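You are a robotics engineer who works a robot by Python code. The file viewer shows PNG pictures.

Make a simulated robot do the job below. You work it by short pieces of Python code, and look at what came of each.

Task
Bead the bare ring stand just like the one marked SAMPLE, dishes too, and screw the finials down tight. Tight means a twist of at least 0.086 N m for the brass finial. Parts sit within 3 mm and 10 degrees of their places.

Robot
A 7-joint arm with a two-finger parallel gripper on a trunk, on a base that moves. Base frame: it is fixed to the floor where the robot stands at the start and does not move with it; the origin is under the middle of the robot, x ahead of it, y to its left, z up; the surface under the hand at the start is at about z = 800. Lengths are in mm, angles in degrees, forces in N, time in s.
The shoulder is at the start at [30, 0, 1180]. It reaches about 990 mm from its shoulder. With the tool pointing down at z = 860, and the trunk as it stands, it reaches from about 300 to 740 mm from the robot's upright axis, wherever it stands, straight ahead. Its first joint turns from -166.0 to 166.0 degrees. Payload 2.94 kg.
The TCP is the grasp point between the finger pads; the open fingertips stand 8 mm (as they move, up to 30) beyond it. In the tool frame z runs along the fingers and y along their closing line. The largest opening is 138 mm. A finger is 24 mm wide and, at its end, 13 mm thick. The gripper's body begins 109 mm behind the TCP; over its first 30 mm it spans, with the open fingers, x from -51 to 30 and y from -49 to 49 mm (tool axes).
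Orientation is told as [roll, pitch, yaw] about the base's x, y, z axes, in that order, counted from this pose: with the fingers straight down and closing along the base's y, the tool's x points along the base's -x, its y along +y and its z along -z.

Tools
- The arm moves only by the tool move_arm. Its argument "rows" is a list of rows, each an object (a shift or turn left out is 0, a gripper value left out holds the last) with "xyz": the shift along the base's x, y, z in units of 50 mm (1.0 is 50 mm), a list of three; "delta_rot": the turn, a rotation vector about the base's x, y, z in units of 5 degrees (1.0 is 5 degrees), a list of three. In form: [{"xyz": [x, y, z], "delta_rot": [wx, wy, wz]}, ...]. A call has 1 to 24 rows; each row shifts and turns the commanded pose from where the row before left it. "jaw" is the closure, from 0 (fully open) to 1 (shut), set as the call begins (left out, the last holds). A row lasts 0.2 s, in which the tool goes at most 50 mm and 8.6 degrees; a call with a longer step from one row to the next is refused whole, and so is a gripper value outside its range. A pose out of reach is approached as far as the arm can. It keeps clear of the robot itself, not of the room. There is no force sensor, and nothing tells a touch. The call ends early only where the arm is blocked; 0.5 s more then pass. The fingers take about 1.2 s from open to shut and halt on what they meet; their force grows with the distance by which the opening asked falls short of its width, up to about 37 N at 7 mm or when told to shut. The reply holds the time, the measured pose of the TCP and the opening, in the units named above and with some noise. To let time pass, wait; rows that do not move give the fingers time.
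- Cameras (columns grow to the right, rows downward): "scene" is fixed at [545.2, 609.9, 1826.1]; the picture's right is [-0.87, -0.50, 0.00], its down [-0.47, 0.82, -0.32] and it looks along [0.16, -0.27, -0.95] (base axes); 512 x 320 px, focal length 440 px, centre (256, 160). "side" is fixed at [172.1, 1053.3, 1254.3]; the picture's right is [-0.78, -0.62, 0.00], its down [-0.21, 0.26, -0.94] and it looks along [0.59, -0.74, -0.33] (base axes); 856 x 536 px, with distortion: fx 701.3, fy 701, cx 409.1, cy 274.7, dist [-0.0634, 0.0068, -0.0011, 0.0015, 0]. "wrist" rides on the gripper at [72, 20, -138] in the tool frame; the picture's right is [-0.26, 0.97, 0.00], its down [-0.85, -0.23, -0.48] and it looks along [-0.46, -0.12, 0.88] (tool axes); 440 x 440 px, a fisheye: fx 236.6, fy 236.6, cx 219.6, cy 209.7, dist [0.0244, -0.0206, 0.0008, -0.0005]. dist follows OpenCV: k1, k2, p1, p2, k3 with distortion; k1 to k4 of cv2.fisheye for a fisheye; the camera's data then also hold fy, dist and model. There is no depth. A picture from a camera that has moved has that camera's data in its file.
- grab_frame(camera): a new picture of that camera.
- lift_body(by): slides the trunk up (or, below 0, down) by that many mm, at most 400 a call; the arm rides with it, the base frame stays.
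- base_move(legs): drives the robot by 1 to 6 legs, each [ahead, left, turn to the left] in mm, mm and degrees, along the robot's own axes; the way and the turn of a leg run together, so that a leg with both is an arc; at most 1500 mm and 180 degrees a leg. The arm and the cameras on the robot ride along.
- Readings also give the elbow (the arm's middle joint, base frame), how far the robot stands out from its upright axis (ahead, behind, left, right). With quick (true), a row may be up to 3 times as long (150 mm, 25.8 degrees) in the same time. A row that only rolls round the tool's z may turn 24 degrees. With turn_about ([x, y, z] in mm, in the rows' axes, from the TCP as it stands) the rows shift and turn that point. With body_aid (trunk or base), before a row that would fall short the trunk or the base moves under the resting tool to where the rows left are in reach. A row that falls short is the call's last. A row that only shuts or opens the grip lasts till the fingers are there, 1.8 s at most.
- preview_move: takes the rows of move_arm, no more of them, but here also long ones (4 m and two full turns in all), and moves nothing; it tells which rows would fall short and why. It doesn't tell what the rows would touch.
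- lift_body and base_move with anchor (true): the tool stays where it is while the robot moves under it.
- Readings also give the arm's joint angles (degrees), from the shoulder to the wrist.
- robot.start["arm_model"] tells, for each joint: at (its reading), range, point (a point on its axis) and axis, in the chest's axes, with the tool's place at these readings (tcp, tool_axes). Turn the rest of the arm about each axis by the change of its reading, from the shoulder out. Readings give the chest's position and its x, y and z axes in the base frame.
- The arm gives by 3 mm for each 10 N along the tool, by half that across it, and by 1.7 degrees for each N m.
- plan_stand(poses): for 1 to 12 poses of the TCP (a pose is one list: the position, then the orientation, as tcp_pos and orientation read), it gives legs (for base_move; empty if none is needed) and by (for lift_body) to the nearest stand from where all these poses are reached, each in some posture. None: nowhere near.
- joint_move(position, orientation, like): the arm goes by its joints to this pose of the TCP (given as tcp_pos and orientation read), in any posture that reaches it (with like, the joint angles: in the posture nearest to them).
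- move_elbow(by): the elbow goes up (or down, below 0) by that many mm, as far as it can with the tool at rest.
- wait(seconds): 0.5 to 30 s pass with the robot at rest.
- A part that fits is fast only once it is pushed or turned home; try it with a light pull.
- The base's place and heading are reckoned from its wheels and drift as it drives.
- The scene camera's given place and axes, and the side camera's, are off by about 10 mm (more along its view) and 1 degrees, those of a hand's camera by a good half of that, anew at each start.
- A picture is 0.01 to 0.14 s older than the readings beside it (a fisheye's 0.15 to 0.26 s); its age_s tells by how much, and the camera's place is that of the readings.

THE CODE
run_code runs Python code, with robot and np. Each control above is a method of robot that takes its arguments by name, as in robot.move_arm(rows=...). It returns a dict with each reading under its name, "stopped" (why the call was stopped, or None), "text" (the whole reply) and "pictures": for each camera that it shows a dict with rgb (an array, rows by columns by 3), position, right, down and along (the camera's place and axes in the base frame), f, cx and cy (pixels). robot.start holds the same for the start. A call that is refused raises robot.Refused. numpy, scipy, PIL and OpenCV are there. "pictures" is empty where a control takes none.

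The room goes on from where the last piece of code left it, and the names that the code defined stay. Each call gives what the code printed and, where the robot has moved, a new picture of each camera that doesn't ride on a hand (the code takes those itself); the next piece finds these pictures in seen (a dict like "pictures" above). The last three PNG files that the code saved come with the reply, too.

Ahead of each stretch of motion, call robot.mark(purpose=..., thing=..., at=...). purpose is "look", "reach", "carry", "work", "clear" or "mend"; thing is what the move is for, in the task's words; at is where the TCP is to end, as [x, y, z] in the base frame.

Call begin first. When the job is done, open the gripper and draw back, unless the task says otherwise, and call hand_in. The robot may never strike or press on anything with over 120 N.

Request:
begin()

```text
The code runs in /workdir/runs/start0.
time: 0.0
tcp_pos: [417.7, 115.7, 1140.9]
orientation: [0.0, 0.0, 0.0]
width: 138.0
joint angles: [-22.0, 6.4, -5.9, 109.5, 0.7, 64.2, 15.8]
elbow: [101.6, 24.9, 1533.2]
trunk travel left (down, up): [-400.0, 54.0]
robot x, y, heading: [-3.8, -1.4, 0.3]
stands out: [468.0, 283.0, 283.0, 283.0]
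chest position: [-0.6, 0.4, 1179.4]
chest axes: [[1.0, 0.0, 0.0], [0.0, 1.0, 0.0], [0.0, 0.0, 1.0]]
at 0 s; pictures: scene, side
```

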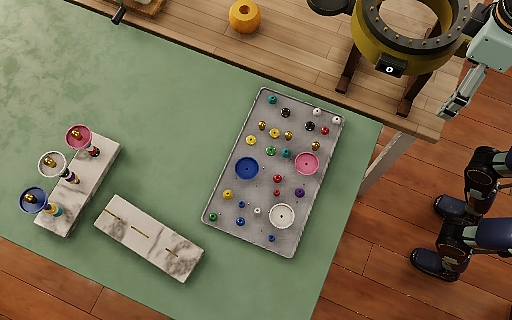

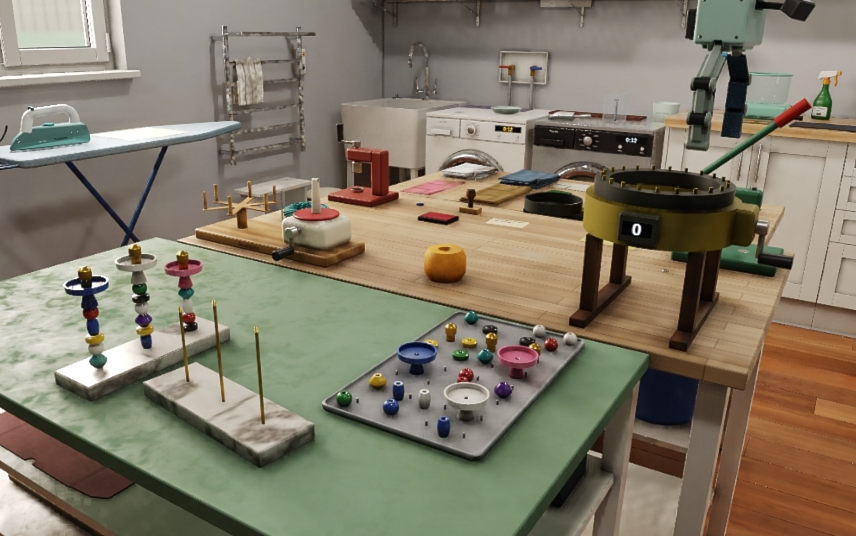

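```python
import numpy as np, cv2, json
from PIL import Image
print(robot.start.keys())
for k,v in robot.start.items():
    if k!='pictures': print(k, v)
for c,p in robot.start['pictures'].items():
    print(c,{k:(v if k!='rgb' else v.shape) for k,v in p.items()})
def save(img,name,scale=1,box=None,interp=cv2.INTER_CUBIC):
    a=np.asarray(img)
    if box is not None:
        a=a[box[1]:box[3],box[0]:box[2]]
    if scale!=1:
        a=cv2.resize(a,None,fx=scale,fy=scale,interpolation=interp)
    Image.fromarray(a.astype(np.uint8)).save(name)
P=robot.start['pictures']
save(P['side']['rgb'],'side_sample.png',5,(40,230,290,420))
save(P['side']['rgb'],'side_tray.png',5,(310,295,600,470))
w=robot.grab_frame(camera='wrist')
print(w.keys())
print({k:(v if k!='pictures' else None) for k,v in w.items()})
wp=w['pictures']['wrist']
print({k:(v if k!='rgb' else v.shape) for k,v in wp.items()})
save(wp['rgb'],'wrist0.png',2)
```

```text
dict_keys(['stopped', 'text', 'time', 'tcp_pos', 'orientation', 'width', 'joint angles', 'elbow', 'trunk travel left (down, up)', 'robot x, y, heading', 'stands out', 'chest position', 'chest axes', 'pictures', 'arm_model'])
stopped None
text time: 0.0
tcp_pos: [417.7, 115.7, 1140.9]
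orientation: [0.0, 0.0, 0.0]
width: 138.0
joint angles: [-22.0, 6.4, -5.9, 109.5, 0.7, 64.2, 15.8]
elbow: [101.6, 24.9, 1533.2]
trunk travel left (down, up): [-400.0, 54.0]
robot x, y, heading: [-3.8, -1.4, 0.3]
stands out: [468.0, 283.0, 283.0, 283.0]
chest position: [-0.6, 0.4, 1179.4]
chest axes: [[1.0, 0.0, 0.0], [0.0, 1.0, 0.0], [0.0, 0.0, 1.0]]
time 0.0
tcp_pos [417.7, 115.7, 1140.9]
orientation [0.0, 0.0, 0.0]
width 138.0
joint angles [-22.0, 6.4, -5.9, 109.5, 0.7, 64.2, 15.8]
elbow [101.6, 24.9, 1533.2]
trunk travel left (down, up) [-400.0, 54.0]
robot x, y, heading [-3.8, -1.4, 0.3]
stands out [468.0, 283.0, 283.0, 283.0]
chest position [-0.6, 0.4, 1179.4]
chest axes [[1.0, 0.0, 0.0], [0.0, 1.0, 0.0], [0.0, 0.0, 1.0]]
arm_model {'at': [-22.04, 6.35, -5.91, 109.49, 0.73, 64.19, 15.84], 'range': [[-164.0, 164.0], [-84.0, 118.0], [-147.0, 147.0], [2.0, 147.0], [-164.0, 164.0], [-115.0, 115.0], [-172.0, 172.0]], 'point': [[30.0, 0.0, -140.0], [30.0, 0.0, 0.0], [41.1, 4.5, 107.3], [99.6, 24.4, 354.0], [210.8, 56.4, 336.0], [416.9, 114.9, 232.4], [416.9, 114.9, 162.4]], 'axis': [[0.0, 0.0, -1.0], [-0.3752, 0.9269, 0.0], [0.1026, 0.0415, 0.9939], [-0.2784, 0.9604, -0.0114], [0.866, 0.2459, -0.4354], [-0.273, 0.962, 0.0001], [0.0, 0.0001, -1.0]], 'slides': [False, False, False, False, False, False, False], 'tcp': [416.9, 114.9, -39.6], 'tool_axes': [[-1.0, -0.0001, 0.0], [-0.0001, 1.0, 0.0001], [0.0, 0.0001, -1.0]]}
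scene {'position': array([ 545.2,  609.9, 1826.1]), 'right': array([-0.8668, -0.4987,  0.    ]), 'down': array([-0.4733,  0.8225, -0.3155]), 'along': array([ 0.1573, -0.2735, -0.9489]), 'f': 439.6, 'cx': 256.0, 'cy': 160.0, 'age_s': 0.038, 'rgb': (320, 512, 3)}
wrist {'position': array([ 345.9,  135.1, 1279.1]), 'right': array([2.619e-01, 9.651e-01, 8.000e-04]), 'down': array([ 0.8493, -0.2309,  0.4748]), 'along': array([ 0.4584, -0.1236, -0.8801]), 'f': 236.6, 'cx': 219.6, 'cy': 209.7, 'fy': 236.6, 'dist': array([ 0.0244, -0.0206,  0.0008, -0.0005]), 'model': 'fisheye', 'age_s': 0.21, 'rgb': (440, 440, 3)}
side {'position': array([ 172.1, 1053.3, 1254.3]), 'right': array([-0.7807, -0.6249,  0.    ]), 'down': array([-0.2066,  0.2581, -0.9438]), 'along': array([ 0.5897, -0.7368, -0.3306]), 'f': 701.3, 'cx': 409.1, 'cy': 274.7, 'fy': 701.0, 'dist': array([-0.0634,  0.0068, -0.0011,  0.0015,  0.    ]), 'model': 'radial', 'age_s': 0.037, 'rgb': (536, 856, 3)}
dict_keys(['stopped', 'text', 'taken', 'pictures'])
{'stopped': None, 'text': 'taken', 'taken': '', 'pictures': None}
{'position': array([ 345.9,  135.1, 1279.1]), 'right': array([2.619e-01, 9.651e-01, 8.000e-04]), 'down': array([ 0.8493, -0.2309,  0.4748]), 'along': array([ 0.4584, -0.1236, -0.8801]), 'f': 236.6, 'cx': 219.6, 'cy': 209.7, 'fy': 236.6, 'dist': array([ 0.0244, -0.0206,  0.0008, -0.0005]), 'model': 'fisheye', 'age_s': 0.21, 'rgb': (440, 440, 3)}
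at 0 s; pictures: side_sample.png, side_tray.png, wrist0.png
```

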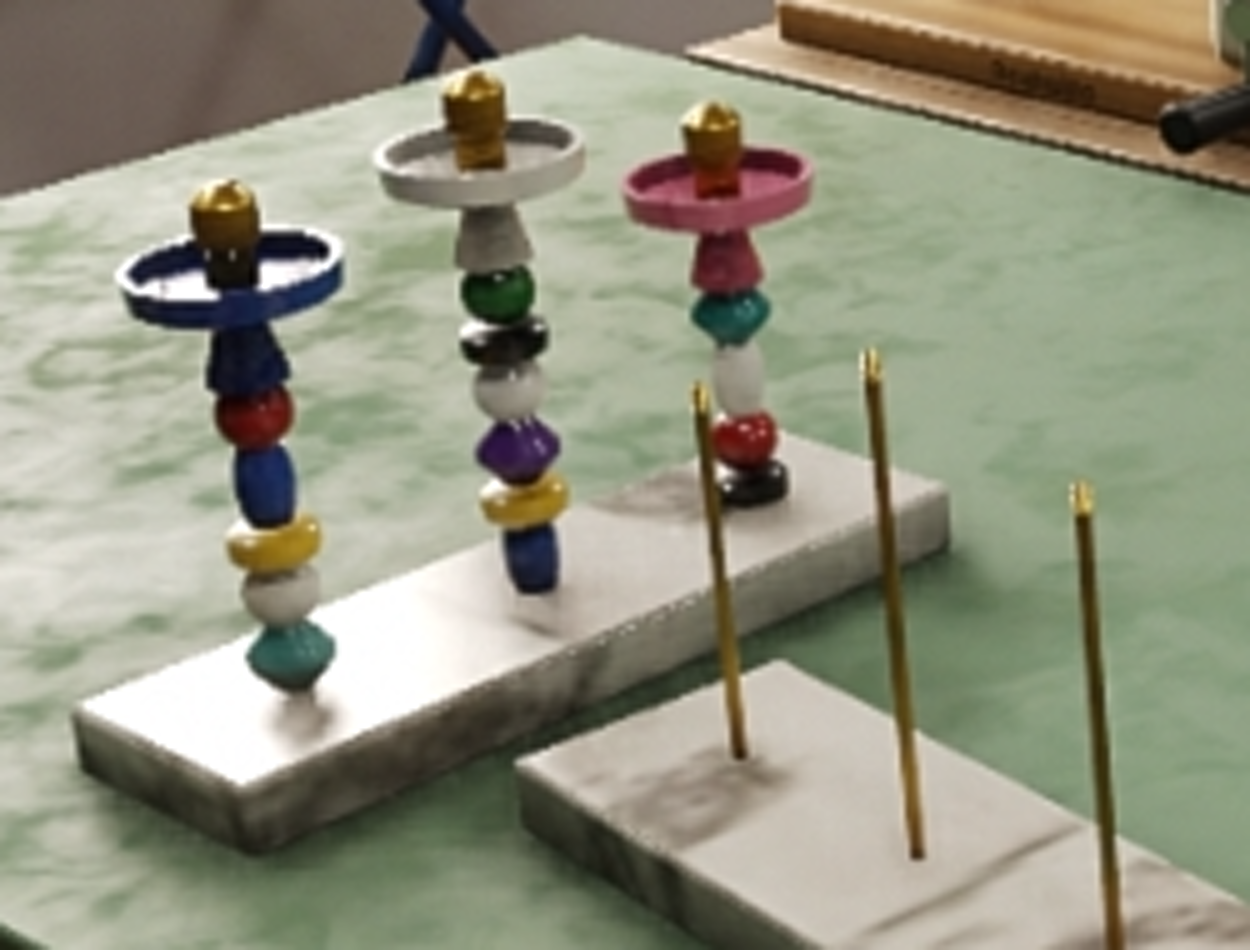

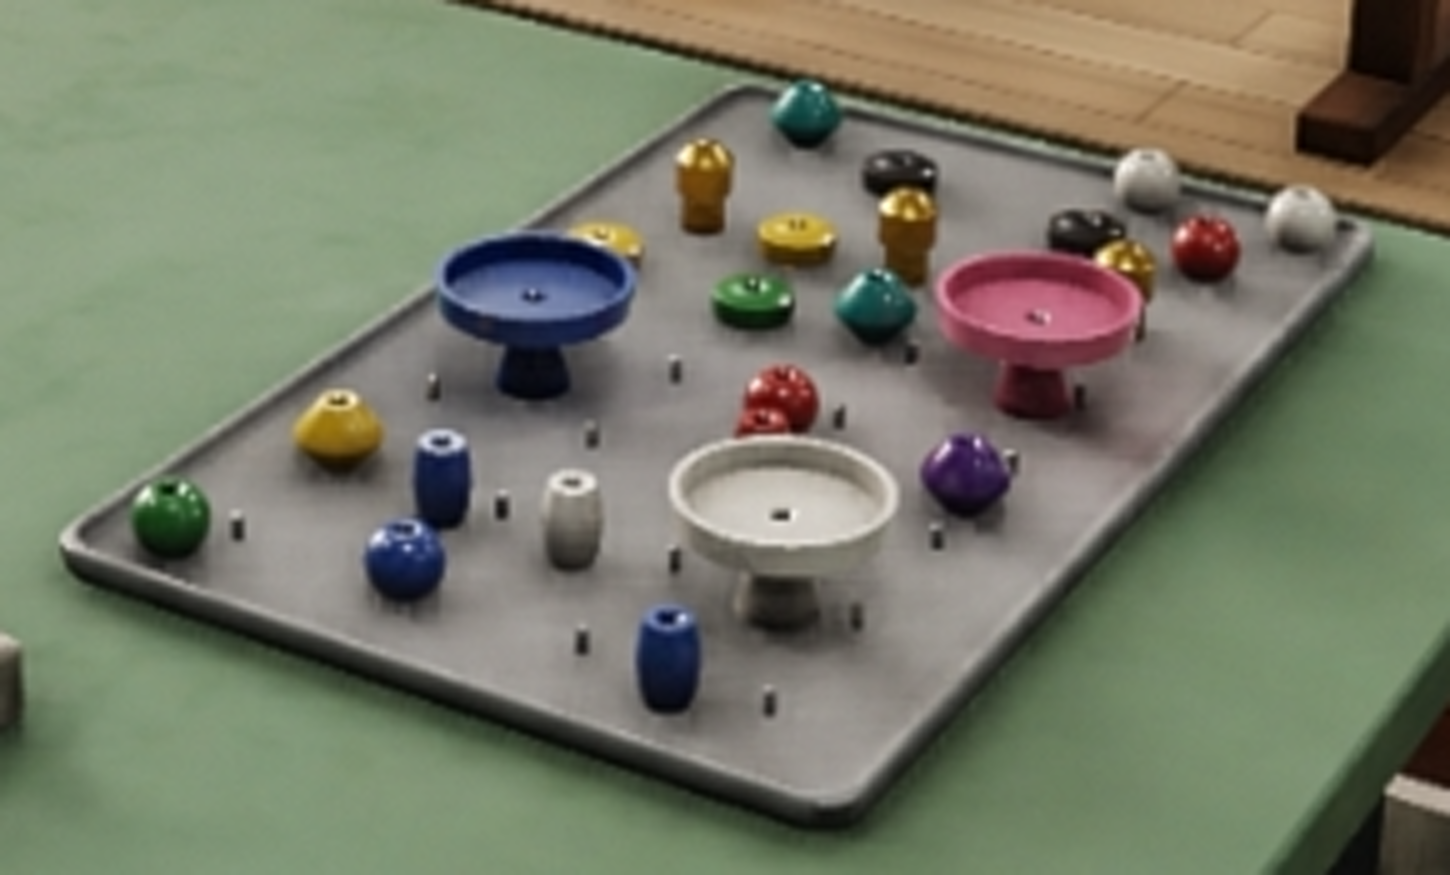

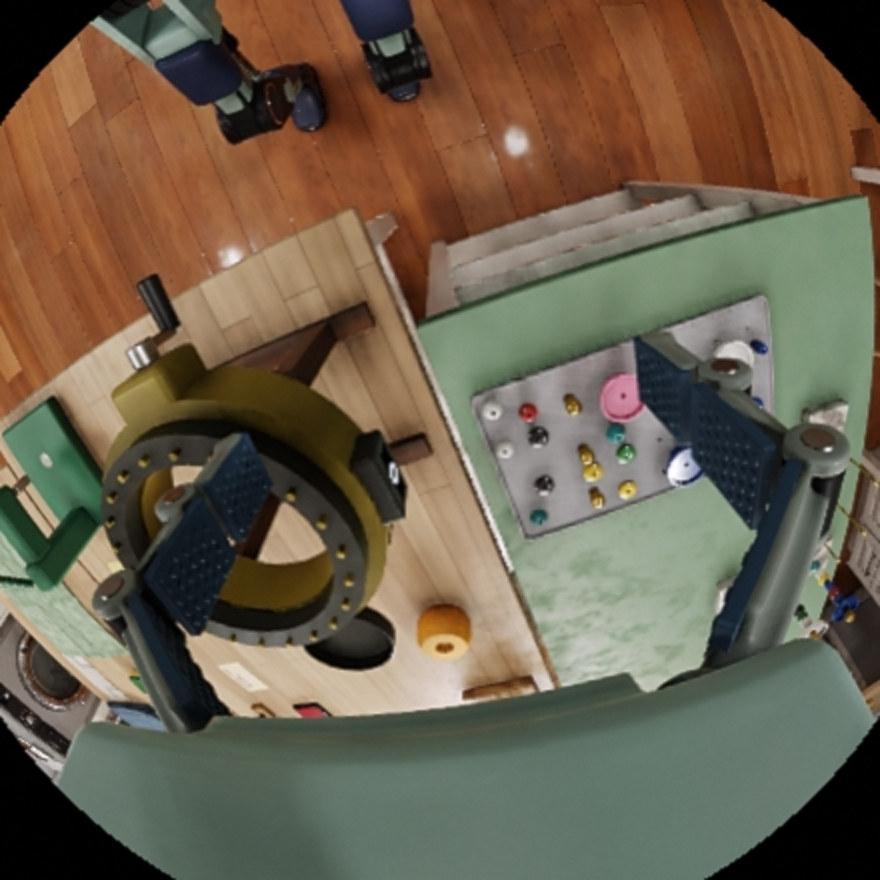

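```python
from scipy.spatial.transform import Rotation as Rot
from scipy.optimize import least_squares
def grab(cam,n=1):
    ims=[];p=None
    for i in range(n):
        r=robot.grab_frame(camera=cam); p=r['pictures'][cam]; ims.append(p['rgb'].astype(np.float32))
    p=dict(p); p['rgb']=np.mean(ims,0); p['std']=np.std(ims,0).mean()
    return p
S0=grab('scene',12); D0=grab('side',12); W0=grab('wrist',12)
print(S0['std'],D0['std'],W0['std'])
def axes(p):
    R=np.array([p['right'],p['down'],p['along']],float)
    u,s,vt=np.linalg.svd(R); return u@vt
def project(p,X):
    X=np.atleast_2d(np.asarray(X,float))
    c=(X-p['position'])@axes(p).T
    fx=p['f'];fy=p.get('fy',fx)
    m=p.get('model')
    if m=='fisheye':
        r=np.hypot(c[:,0],c[:,1]); th=np.arctan2(r,c[:,2]); k=p['dist']
        td=th*(1+k[0]*th**2+k[1]*th**4+k[2]*th**6+k[3]*th**8)
        x=c[:,0]/np.maximum(r,1e-9)*td; y=c[:,1]/np.maximum(r,1e-9)*td
    else:
        x=c[:,0]/c[:,2]; y=c[:,1]/c[:,2]
        if m=='radial':
            k1,k2,p1,p2,k3=p['dist']; r2=x*x+y*y; f=1+k1*r2+k2*r2**2+k3*r2**3
            x,y=x*f+2*p1*x*y+p2*(r2+2*x*x), y*f+p1*(r2+2*y*y)+2*p2*x*y
    return np.stack([p['cx']+fx*x,p['cy']+fy*y],1)
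def ray(p,uv):
    uv=np.atleast_2d(np.asarray(uv,float))
    fx=p['f'];fy=p.get('fy',fx)
    x=(uv[:,0]-p['cx'])/fx;y=(uv[:,1]-p['cy'])/fy
    m=p.get('model')
    if m=='fisheye':
        td=np.hypot(x,y);th=td.copy();k=p['dist']
        for i in range(20):
            f=th*(1+k[0]*th**2+k[1]*th**4+k[2]*th**6+k[3]*th**8)-td
            df=1+3*k[0]*th**2+5*k[1]*th**4+7*k[2]*th**6+9*k[3]*th**8
            th=th-f/df
        s=np.sin(th)/np.maximum(td,1e-9)
        c=np.stack([x*s,y*s,np.cos(th)],1)
    else:
        if m=='radial':
            k1,k2,p1,p2,k3=p['dist'];x0,y0=x.copy(),y.copy()
            for i in range(30):
                r2=x*x+y*y; f=1+k1*r2+k2*r2**2+k3*r2**3
                x,y=(x0-2*p1*x*y-p2*(r2+2*x*x))/f,(y0-p1*(r2+2*y*y)-2*p2*x*y)/f
        c=np.stack([x,y,np.ones_like(x)],1)
    c/=np.linalg.norm(c,axis=1,keepdims=True)
    return c@axes(p)
def onz(p,uv,z):
    d=ray(p,uv); t=(z-p['position'][2])/d[:,2]
    return p['position']+d*t[:,None]
def tri(obs):
    A=np.zeros((3,3));b=np.zeros(3)
    for p,uv in obs:
        d=ray(p,uv)[0];M=np.eye(3)-np.outer(d,d);A+=M;b+=M@p['position']
    X=np.linalg.solve(A,b)
    return X,[np.round(project(p,X)[0]-uv,1) for p,uv in obs]
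def zoom(p,name,box,scale,marks=None,grid=10,gamma=1.0):
    a=np.clip(p['rgb'] if isinstance(p,dict) else p,0,255).astype(np.float32)
    x0,y0,x1,y1=[int(v) for v in box]
    a=255*(a/255)**gamma
    M=np.array([[scale,0,(0.5-x0)*scale-0.5],[0,scale,(0.5-y0)*scale-0.5]],float)
    a=cv2.warpAffine(a,M,(int((x1-x0)*scale),int((y1-y0)*scale)),flags=cv2.INTER_CUBIC)
    a=np.clip(a,0,255).astype(np.uint8).copy()
    f=lambda u,v:(int(round((u-x0+0.5)*scale-0.5)),int(round((v-y0+0.5)*scale-0.5)))
    if grid:
        for u in range((x0//grid+1)*grid,x1,grid):
            X=f(u,0)[0];cv2.line(a,(X,0),(X,8),(255,255,0),1);cv2.putText(a,str(u),(X-12,20),0,0.4,(255,255,0),1)
        for v in range((y0//grid+1)*grid,y1,grid):
            Y=f(0,v)[1];cv2.line(a,(0,Y),(8,Y),(255,255,0),1);cv2.putText(a,str(v),(10,Y+4),0,0.4,(255,255,0),1)
    if marks is not None:
        for m in np.atleast_2d(marks):
            cv2.circle(a,f(m[0],m[1]),1,(255,0,255),-1)
    if name: Image.fromarray(a).save(name)
    return a
zoom(S0,'a.png',(190,75,360,270),6)
zoom(S0,'b.png',(10,110,220,295),6)
zoom(W0,'c.png',(225,135,440,330),6)
```

```text
0.70870227 0.71953076 4.3957276
at 0 s; pictures: a.png, b.png, c.png
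```

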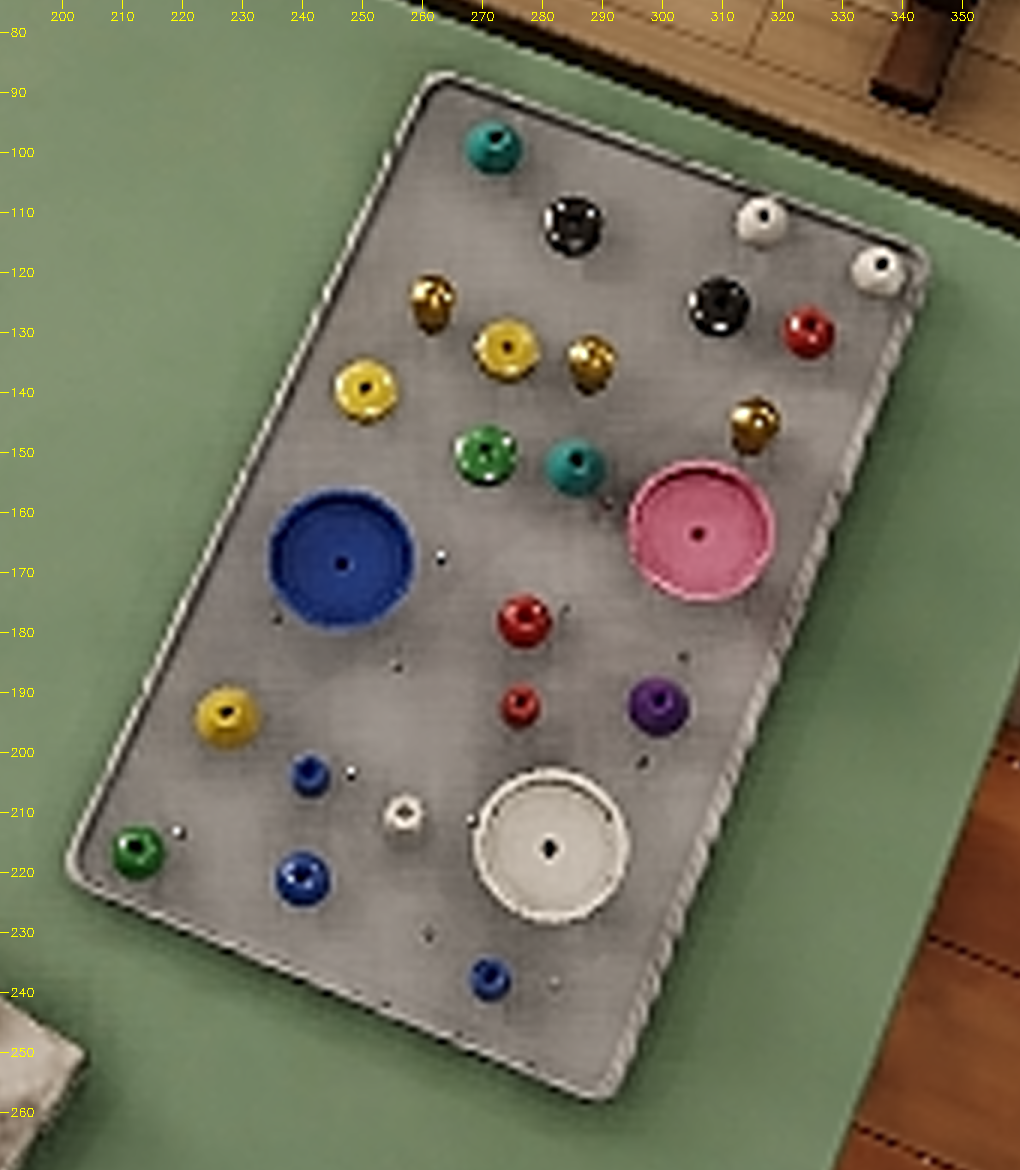

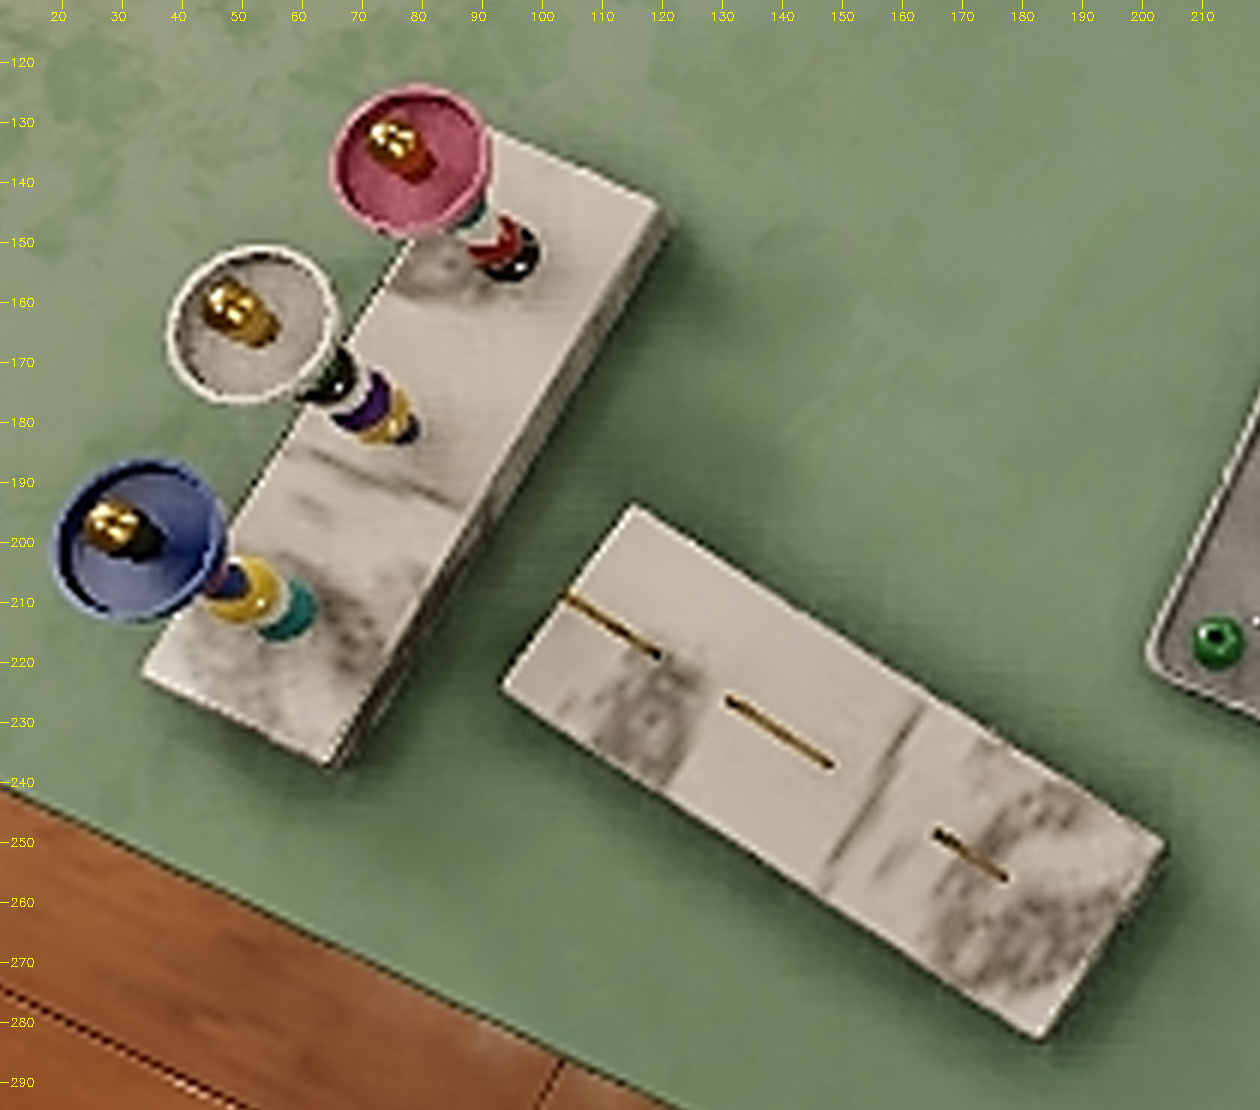

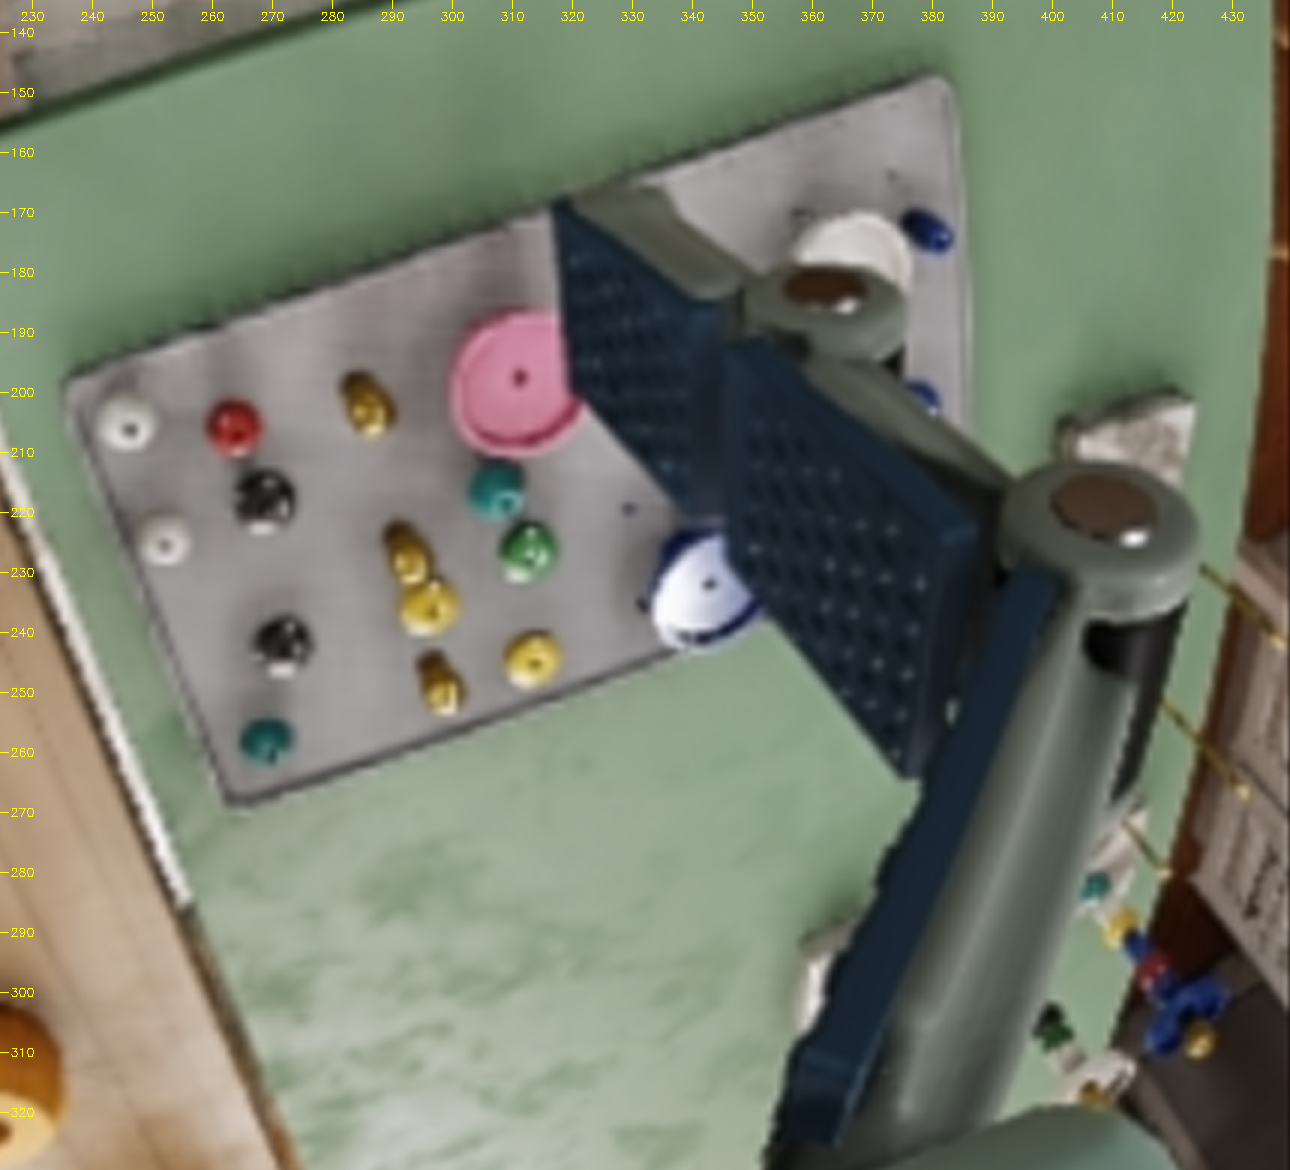

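```python
zoom(D0,'a.png',(50,235,240,405),7)
zoom(D0,'b.png',(135,285,325,475),7)
zoom(D0,'c.png',(315,300,595,470),5.5)
```

```text
at 0 s; pictures: a.png, b.png, c.png
```

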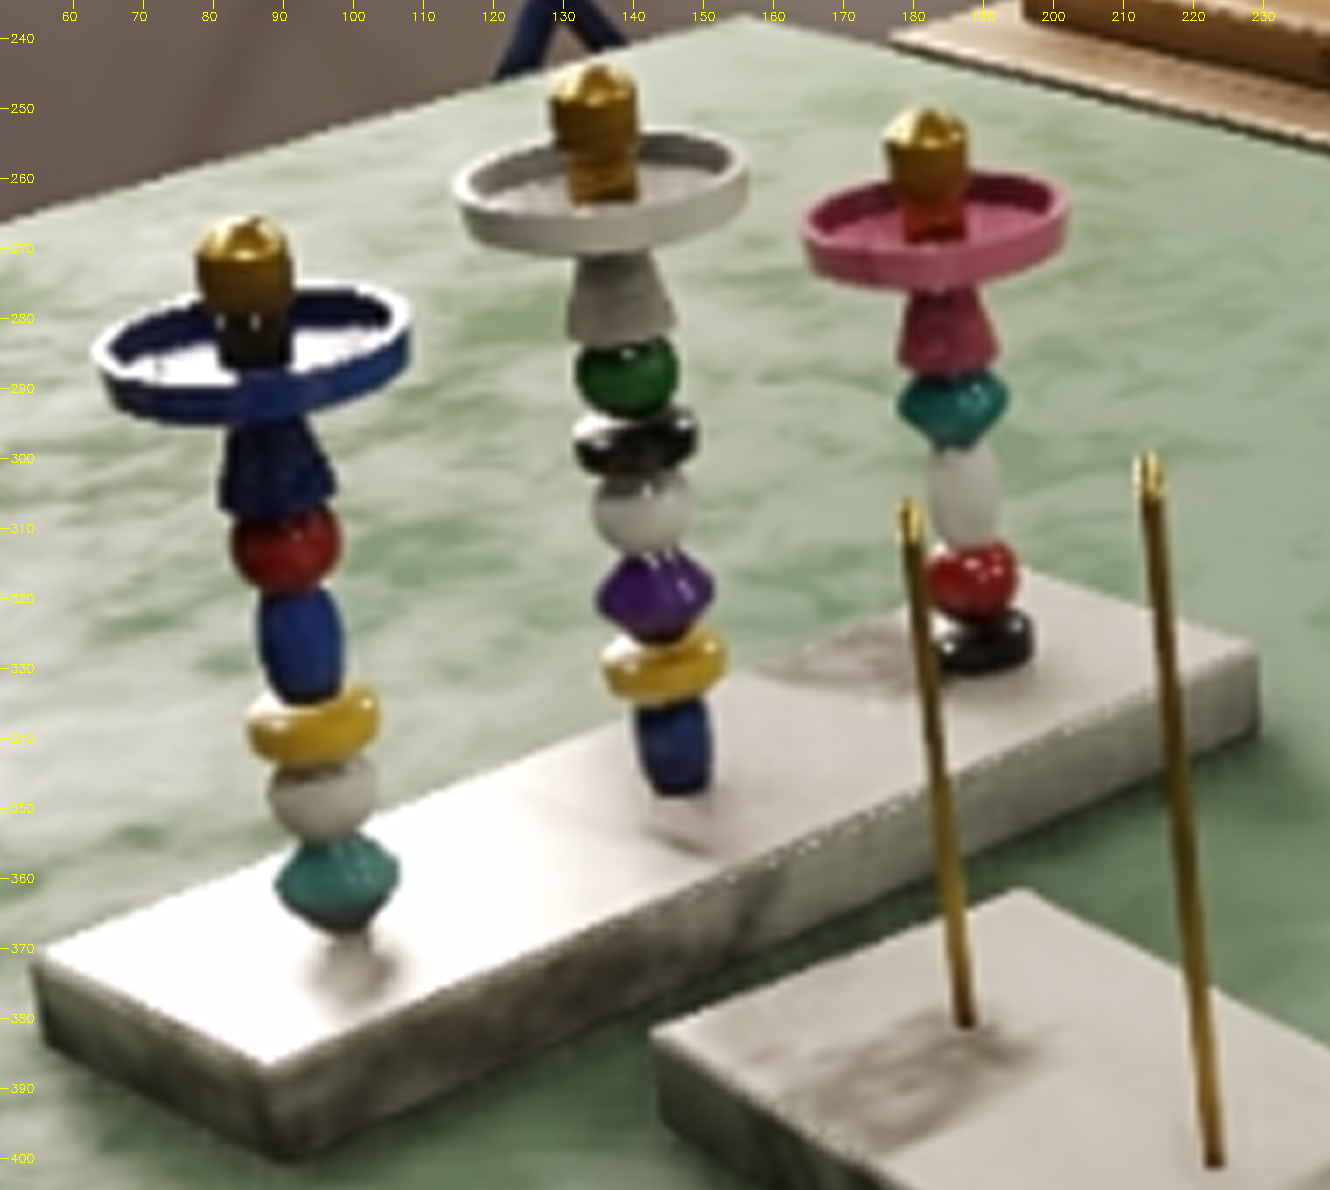

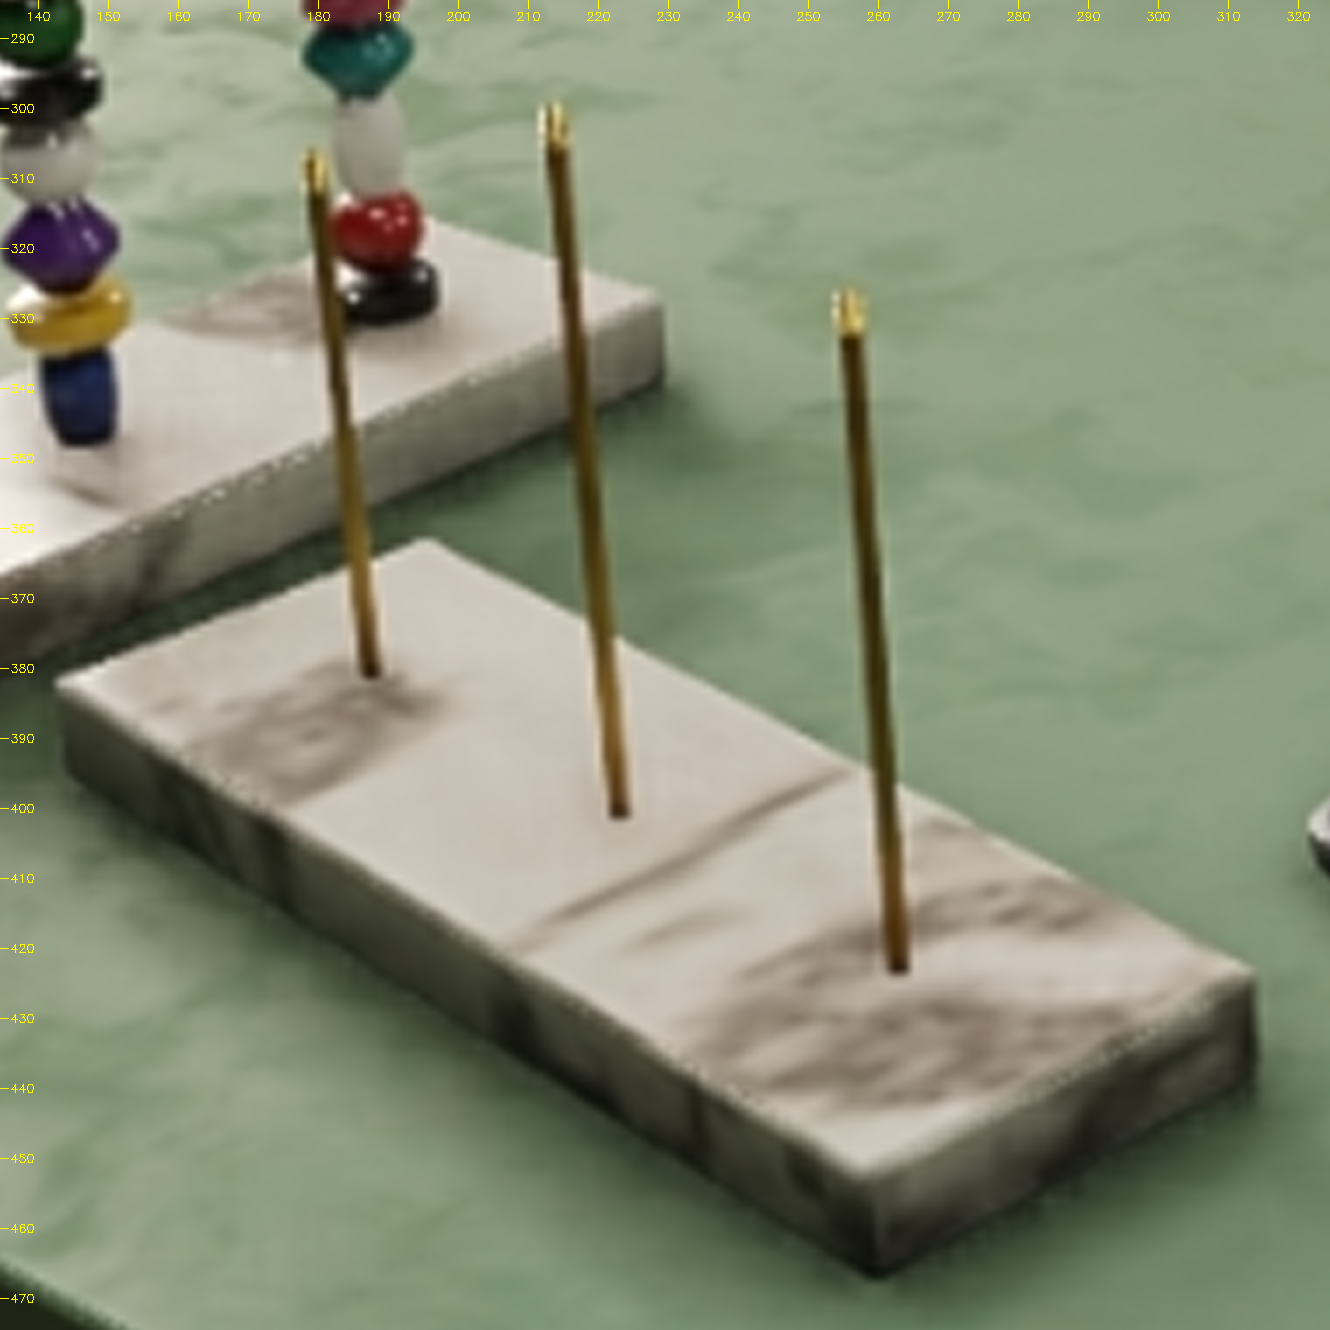

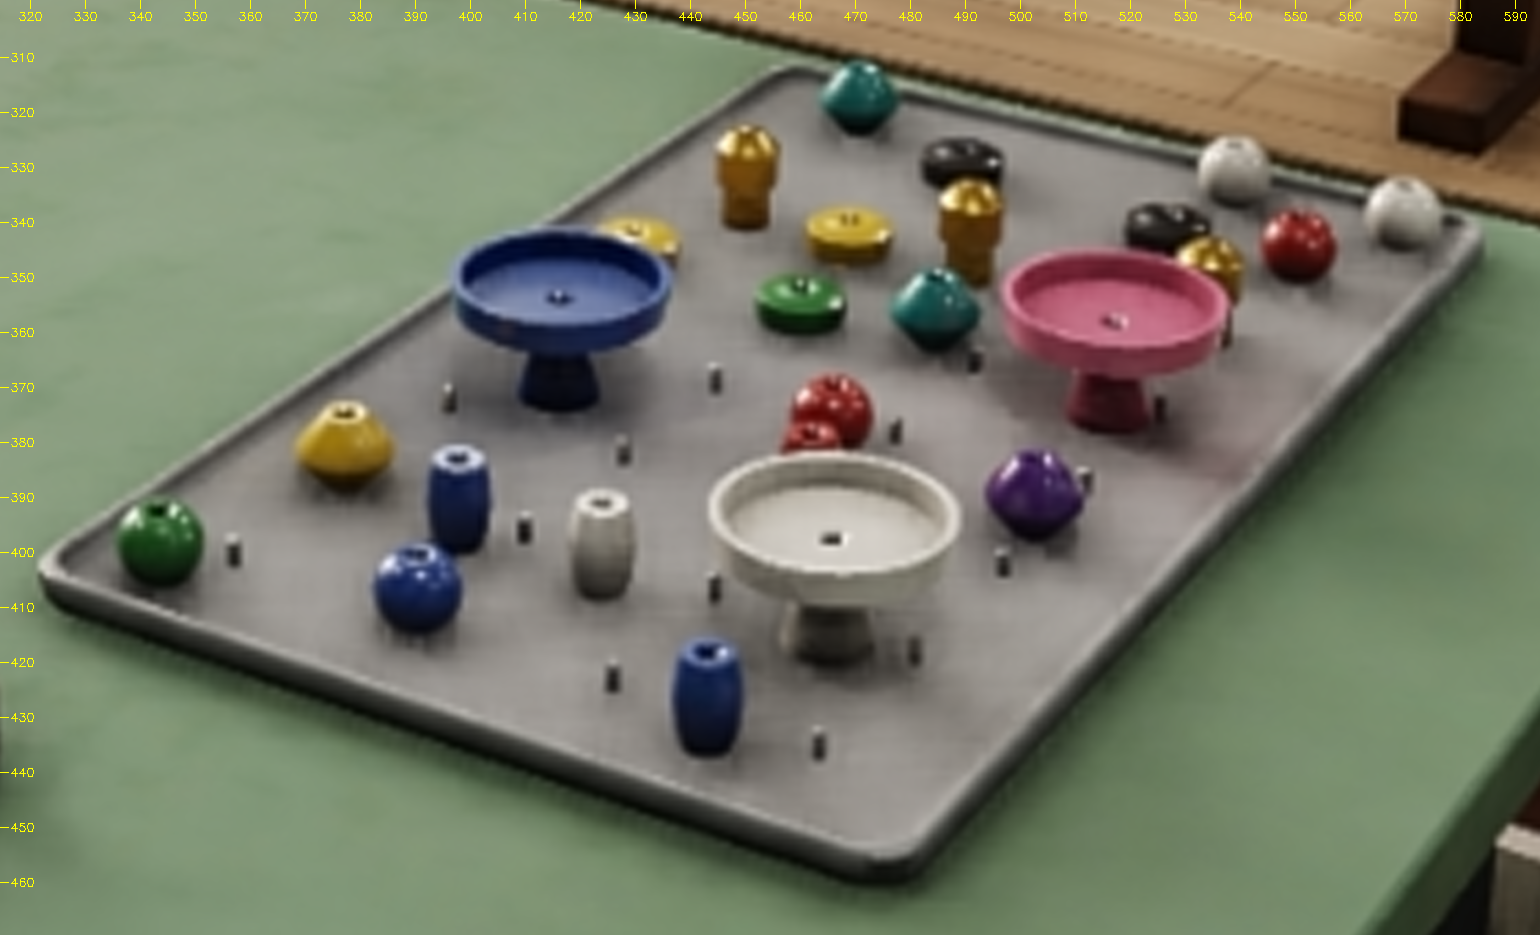

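```python
def uz(X,Y,x0,y0,s): return np.array([x0+(X+0.5)/s-0.5,y0+(Y+0.5)/s-0.5])
sc={'teal1':(494,136),'black1':(573,221),'white1':(763,216),'white2':(881,264),'black2':(720,301),'red1':(811,322),'ydisc1':(507,347),'ydisc2':(365,387),'gdisc':(486,451),'teal2':(576,459),'pinkD':(698,534),'blueD':(342,564),'red2':(525,614),'rbar':(521,702),'purple':(659,700),'ybic':(226,712),'bbar1':(310,770),'wbar':(404,813),'whiteD':(549,848),'green':(135,846),'bball':(301,874),'bbar2':(490,978),
'fin1':(432,288),'fin2':(592,349),'fin3':(757,412),'pegA':(441,556),'pegB':(351,772),'pegC':(178,831)}
sd={'teal1':(860,66),'black1':(963,150),'white1':(1235,144),'white2':(1404,184),'black2':(1168,214),'red1':(1299,215),'ydisc1':(850,219),'ydisc2':(635,230),'gdisc':(801,285),'teal2':(936,275),'pinkD':(1114,321),'blueD':(559,298),'red2':(832,381),'rbar':(812,429),'purple':(1036,456),'ybic':(345,412),'bbar1':(459,458),'wbar':(602,502),'whiteD':(831,538),'green':(159,510),'bball':(417,554),'bbar2':(707,652),
'fin1':(748,128),'fin2':(971,181),'fin3':(1211,238),'pegA':(715,367),'pegB':(524,515),'pegC':(234,538)}
wr={'white2':(130,429),'white1':(165,545),'red1':(238,434),'pinkD':(520,378),'blueD':(710,584),'ydisc1':(433,610),'ydisc2':(535,664),'teal2':(505,501),'gdisc':(533,553),'teal1':(271,752),'tipN':(1282,645),'tipM':(1246,795),'tipF':(1168,874),'pegA':(631,511)}
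OS={k:uz(*v,190,75,6) for k,v in sc.items()}
OD={k:uz(*v,315,300,5.5) for k,v in sd.items()}
OW={k:uz(*v,225,135,6) for k,v in wr.items()}
for k,v in {'baseF':(659,655),'tipF':(566,596),'baseM':(832,766),'tipM':(727,699),'baseN':(1006,879),'tipN':(935,832),'c1':(634,504),'c2':(502,685),'c3':(1166,845),'c4':(1040,1037),'s1':(142,672),'s2':(328,766),'s3':(660,204),'sfB':(105,517),'sfW':(222,299),'sfP':(388,133)}.items(): OS[k]=uz(*v,10,110,6)
for k,v in {'baseF':(371,674),'tipF':(316,150),'baseM':(620,814),'tipM':(553,103),'baseN':(898,970),'tipN':(849,290),'c1':(428,538),'c2':(56,682),'c3':(1256,972),'c4':(868,1174)}.items(): OD[k]=uz(*v,135,285,7)
for k,v in {'s1':(33,962),'s2':(272,1064),'s3':(1258,646),'sfB':(242,218),'sfW':(593,66),'sfP':(926,109)}.items(): OD[k]=uz(*v,50,235,7)
def adj(p,d):
    q=dict(p);R=Rot.from_rotvec(np.radians(d[3:6])).as_matrix();A=axes(p)@R.T
    q['position']=p['position']+d[:3];q['right'],q['down'],q['along']=A;return q
names=list(OS)
X0=np.array([tri([(S0,OS[k]),(D0,OD[k])])[0] for k in names])
def res(x):
    s=adj(S0,x[:6]);d=adj(D0,x[6:12]);w=adj(W0,x[12:18]);X=x[18:].reshape(-1,3);r=[]
    r+=list(x[:3]/10)+list(x[3:6]/0.7)+list(x[6:9]/10)+list(x[9:12]/0.7)+list(x[12:15]/4)+list(x[15:18]/0.4)
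    r+=list(((project(s,X)-np.array([OS[k] for k in names]))/0.3).ravel())
    r+=list(((project(d,X)-np.array([OD[k] for k in names]))/0.4).ravel())
    iw=[names.index(k) for k in OW]
    r+=list(((project(w,X[iw])-np.array(list(OW.values())))/0.4).ravel())
    g=lambda k:X[names.index(k)]
    for a in 'FMN': r+=list((g('tip'+a)-g('base'+a))[:2]/0.5)
    for grp in (['c1','c2','c3','c4','baseF','baseM','baseN','s1','s2','s3'],['pinkD','blueD','whiteD'],['white1','white2','red1','red2','green','bball'],['teal1','teal2','purple','ybic'],['ydisc1','ydisc2','gdisc','black1','black2'],['bbar1','bbar2','wbar','rbar']):
        z=np.array([g(k)[2] for k in grp]); r+=list((z-z.mean())/0.3)
    return np.array(r)
sol=least_squares(res,np.r_[np.zeros(18),X0.ravel()])
print(np.round(sol.x[:18],2), np.sqrt(np.mean(sol.fun**2)))
PT={k:v for k,v in zip(names,sol.x[18:].reshape(-1,3))}
for k,v in PT.items(): print(k,np.round(v,1))
Sc=adj(S0,sol.x[:6]);Dc=adj(D0,sol.x[6:12])
```

```text
[-5.14 -1.54 -8.13 -0.03 -0.47 -0.59 -2.03  5.85  8.24 -0.43  0.05 -0.12
  1.15 -0.69 -0.02  0.16 -0.16  0.15] 0.46795027458532856
teal1 [755.3 157.8 830.3]
black1 [709.8 172.1 821. ]
white1 [641.9 134.4 828.3]
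white2 [590.3 130.8 828.4]
black2 [640.5 174.5 821. ]
red1 [603.3 168.2 828.3]
ydisc1 [707.2 234.6 821.1]
ydisc2 [749.2 277.9 821.1]
gdisc [692.8 278.7 821.1]
teal2 [658.4 266.8 830.2]
pinkD [601.3 273.7 837.1]
blueD [717.6 352.3 837.2]
red2 [646.3 332.8 828.4]
rbar [630.1 365.7 833.4]
purple [584.2 338.4 830.3]
ybic [727.5 424.3 830.3]
bbar1 [687.5 429.1 833.2]
wbar [647.8 425.7 833.3]
whiteD [593.4 411.7 837.1]
green [731.3 486.1 828.2]
bball [671.  464.4 828.3]
bbar2 [589.5 464.6 833.3]
fin1 [742.8 233.6 838.7]
fin2 [674.  225.6 838.8]
fin3 [604.3 217.6 839. ]
pegA [687.8 324.9 816.6]
pegB [675.7 419.  817.5]
pegC [721.9 471.2 817.5]
baseF [912.3 595.3 827.1]
tipF [912.  595.2 934.4]
baseM [832.6 598.1 827. ]
tipM [832.8 598.1 963.9]
baseN [753.1 601.1 827. ]
tipN [753.2 600.9 952.2]
c1 [955.3 551.9 826.9]
c2 [958.  634.4 826.8]
c3 [707.  562.1 826.9]
c4 [710.8 643.5 826.7]
s1 [1079.9  697.1  826.7]
s2 [997.6 690.2 827.2]
s3 [1018.1  444.4  826.9]
sfB [1043.3  648.9  974.7]
sfW [1050.2  569.8  985.2]
sfP [1055.3  490.8  956.4]
at 0 s; pictures: none, as the robot has not moved
```

```python
zoom(S0,'a.png',(256,0,512,320),4,grid=20)
zoom(D0,'b.png',(480,0,856,536),2.4,grid=20)
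print(onz(Sc,[(383,124),(309,319),(0,241),(120,298),(200,50)],808).round())
print(onz(Dc,[(648,355),(520,535),(0,395),(255,535),(157,237)],808).round())
poses=[[912,595,990,0,0,0],[912,595,860,0,0,0],[753,601,860,0,0,0],[590,131,845,0,0,0],[755,158,845,0,0,0],[589,465,850,0,0,0],[833,598,1030,0,0,0]]
r=robot.plan_stand(poses=poses);print(r)
```

```text
[[ 483.   78.  808.]
 [ 436.  575.  808.]
 [1129.  772.  808.]
 [ 817.  739.  808.]
 [ 993.  119.  808.]]
[[ 481.   88.  808.]
 [ 428.  561.  808.]
 [1105.  763.  808.]
 [ 626.  722.  808.]
 [1623.  191.  808.]]
{'stopped': None, 'text': 'legs: None\nby: None', 'legs': None, 'by': None, 'pictures': {}}
at 0 s; pictures: scene, side, a.png, b.png
```

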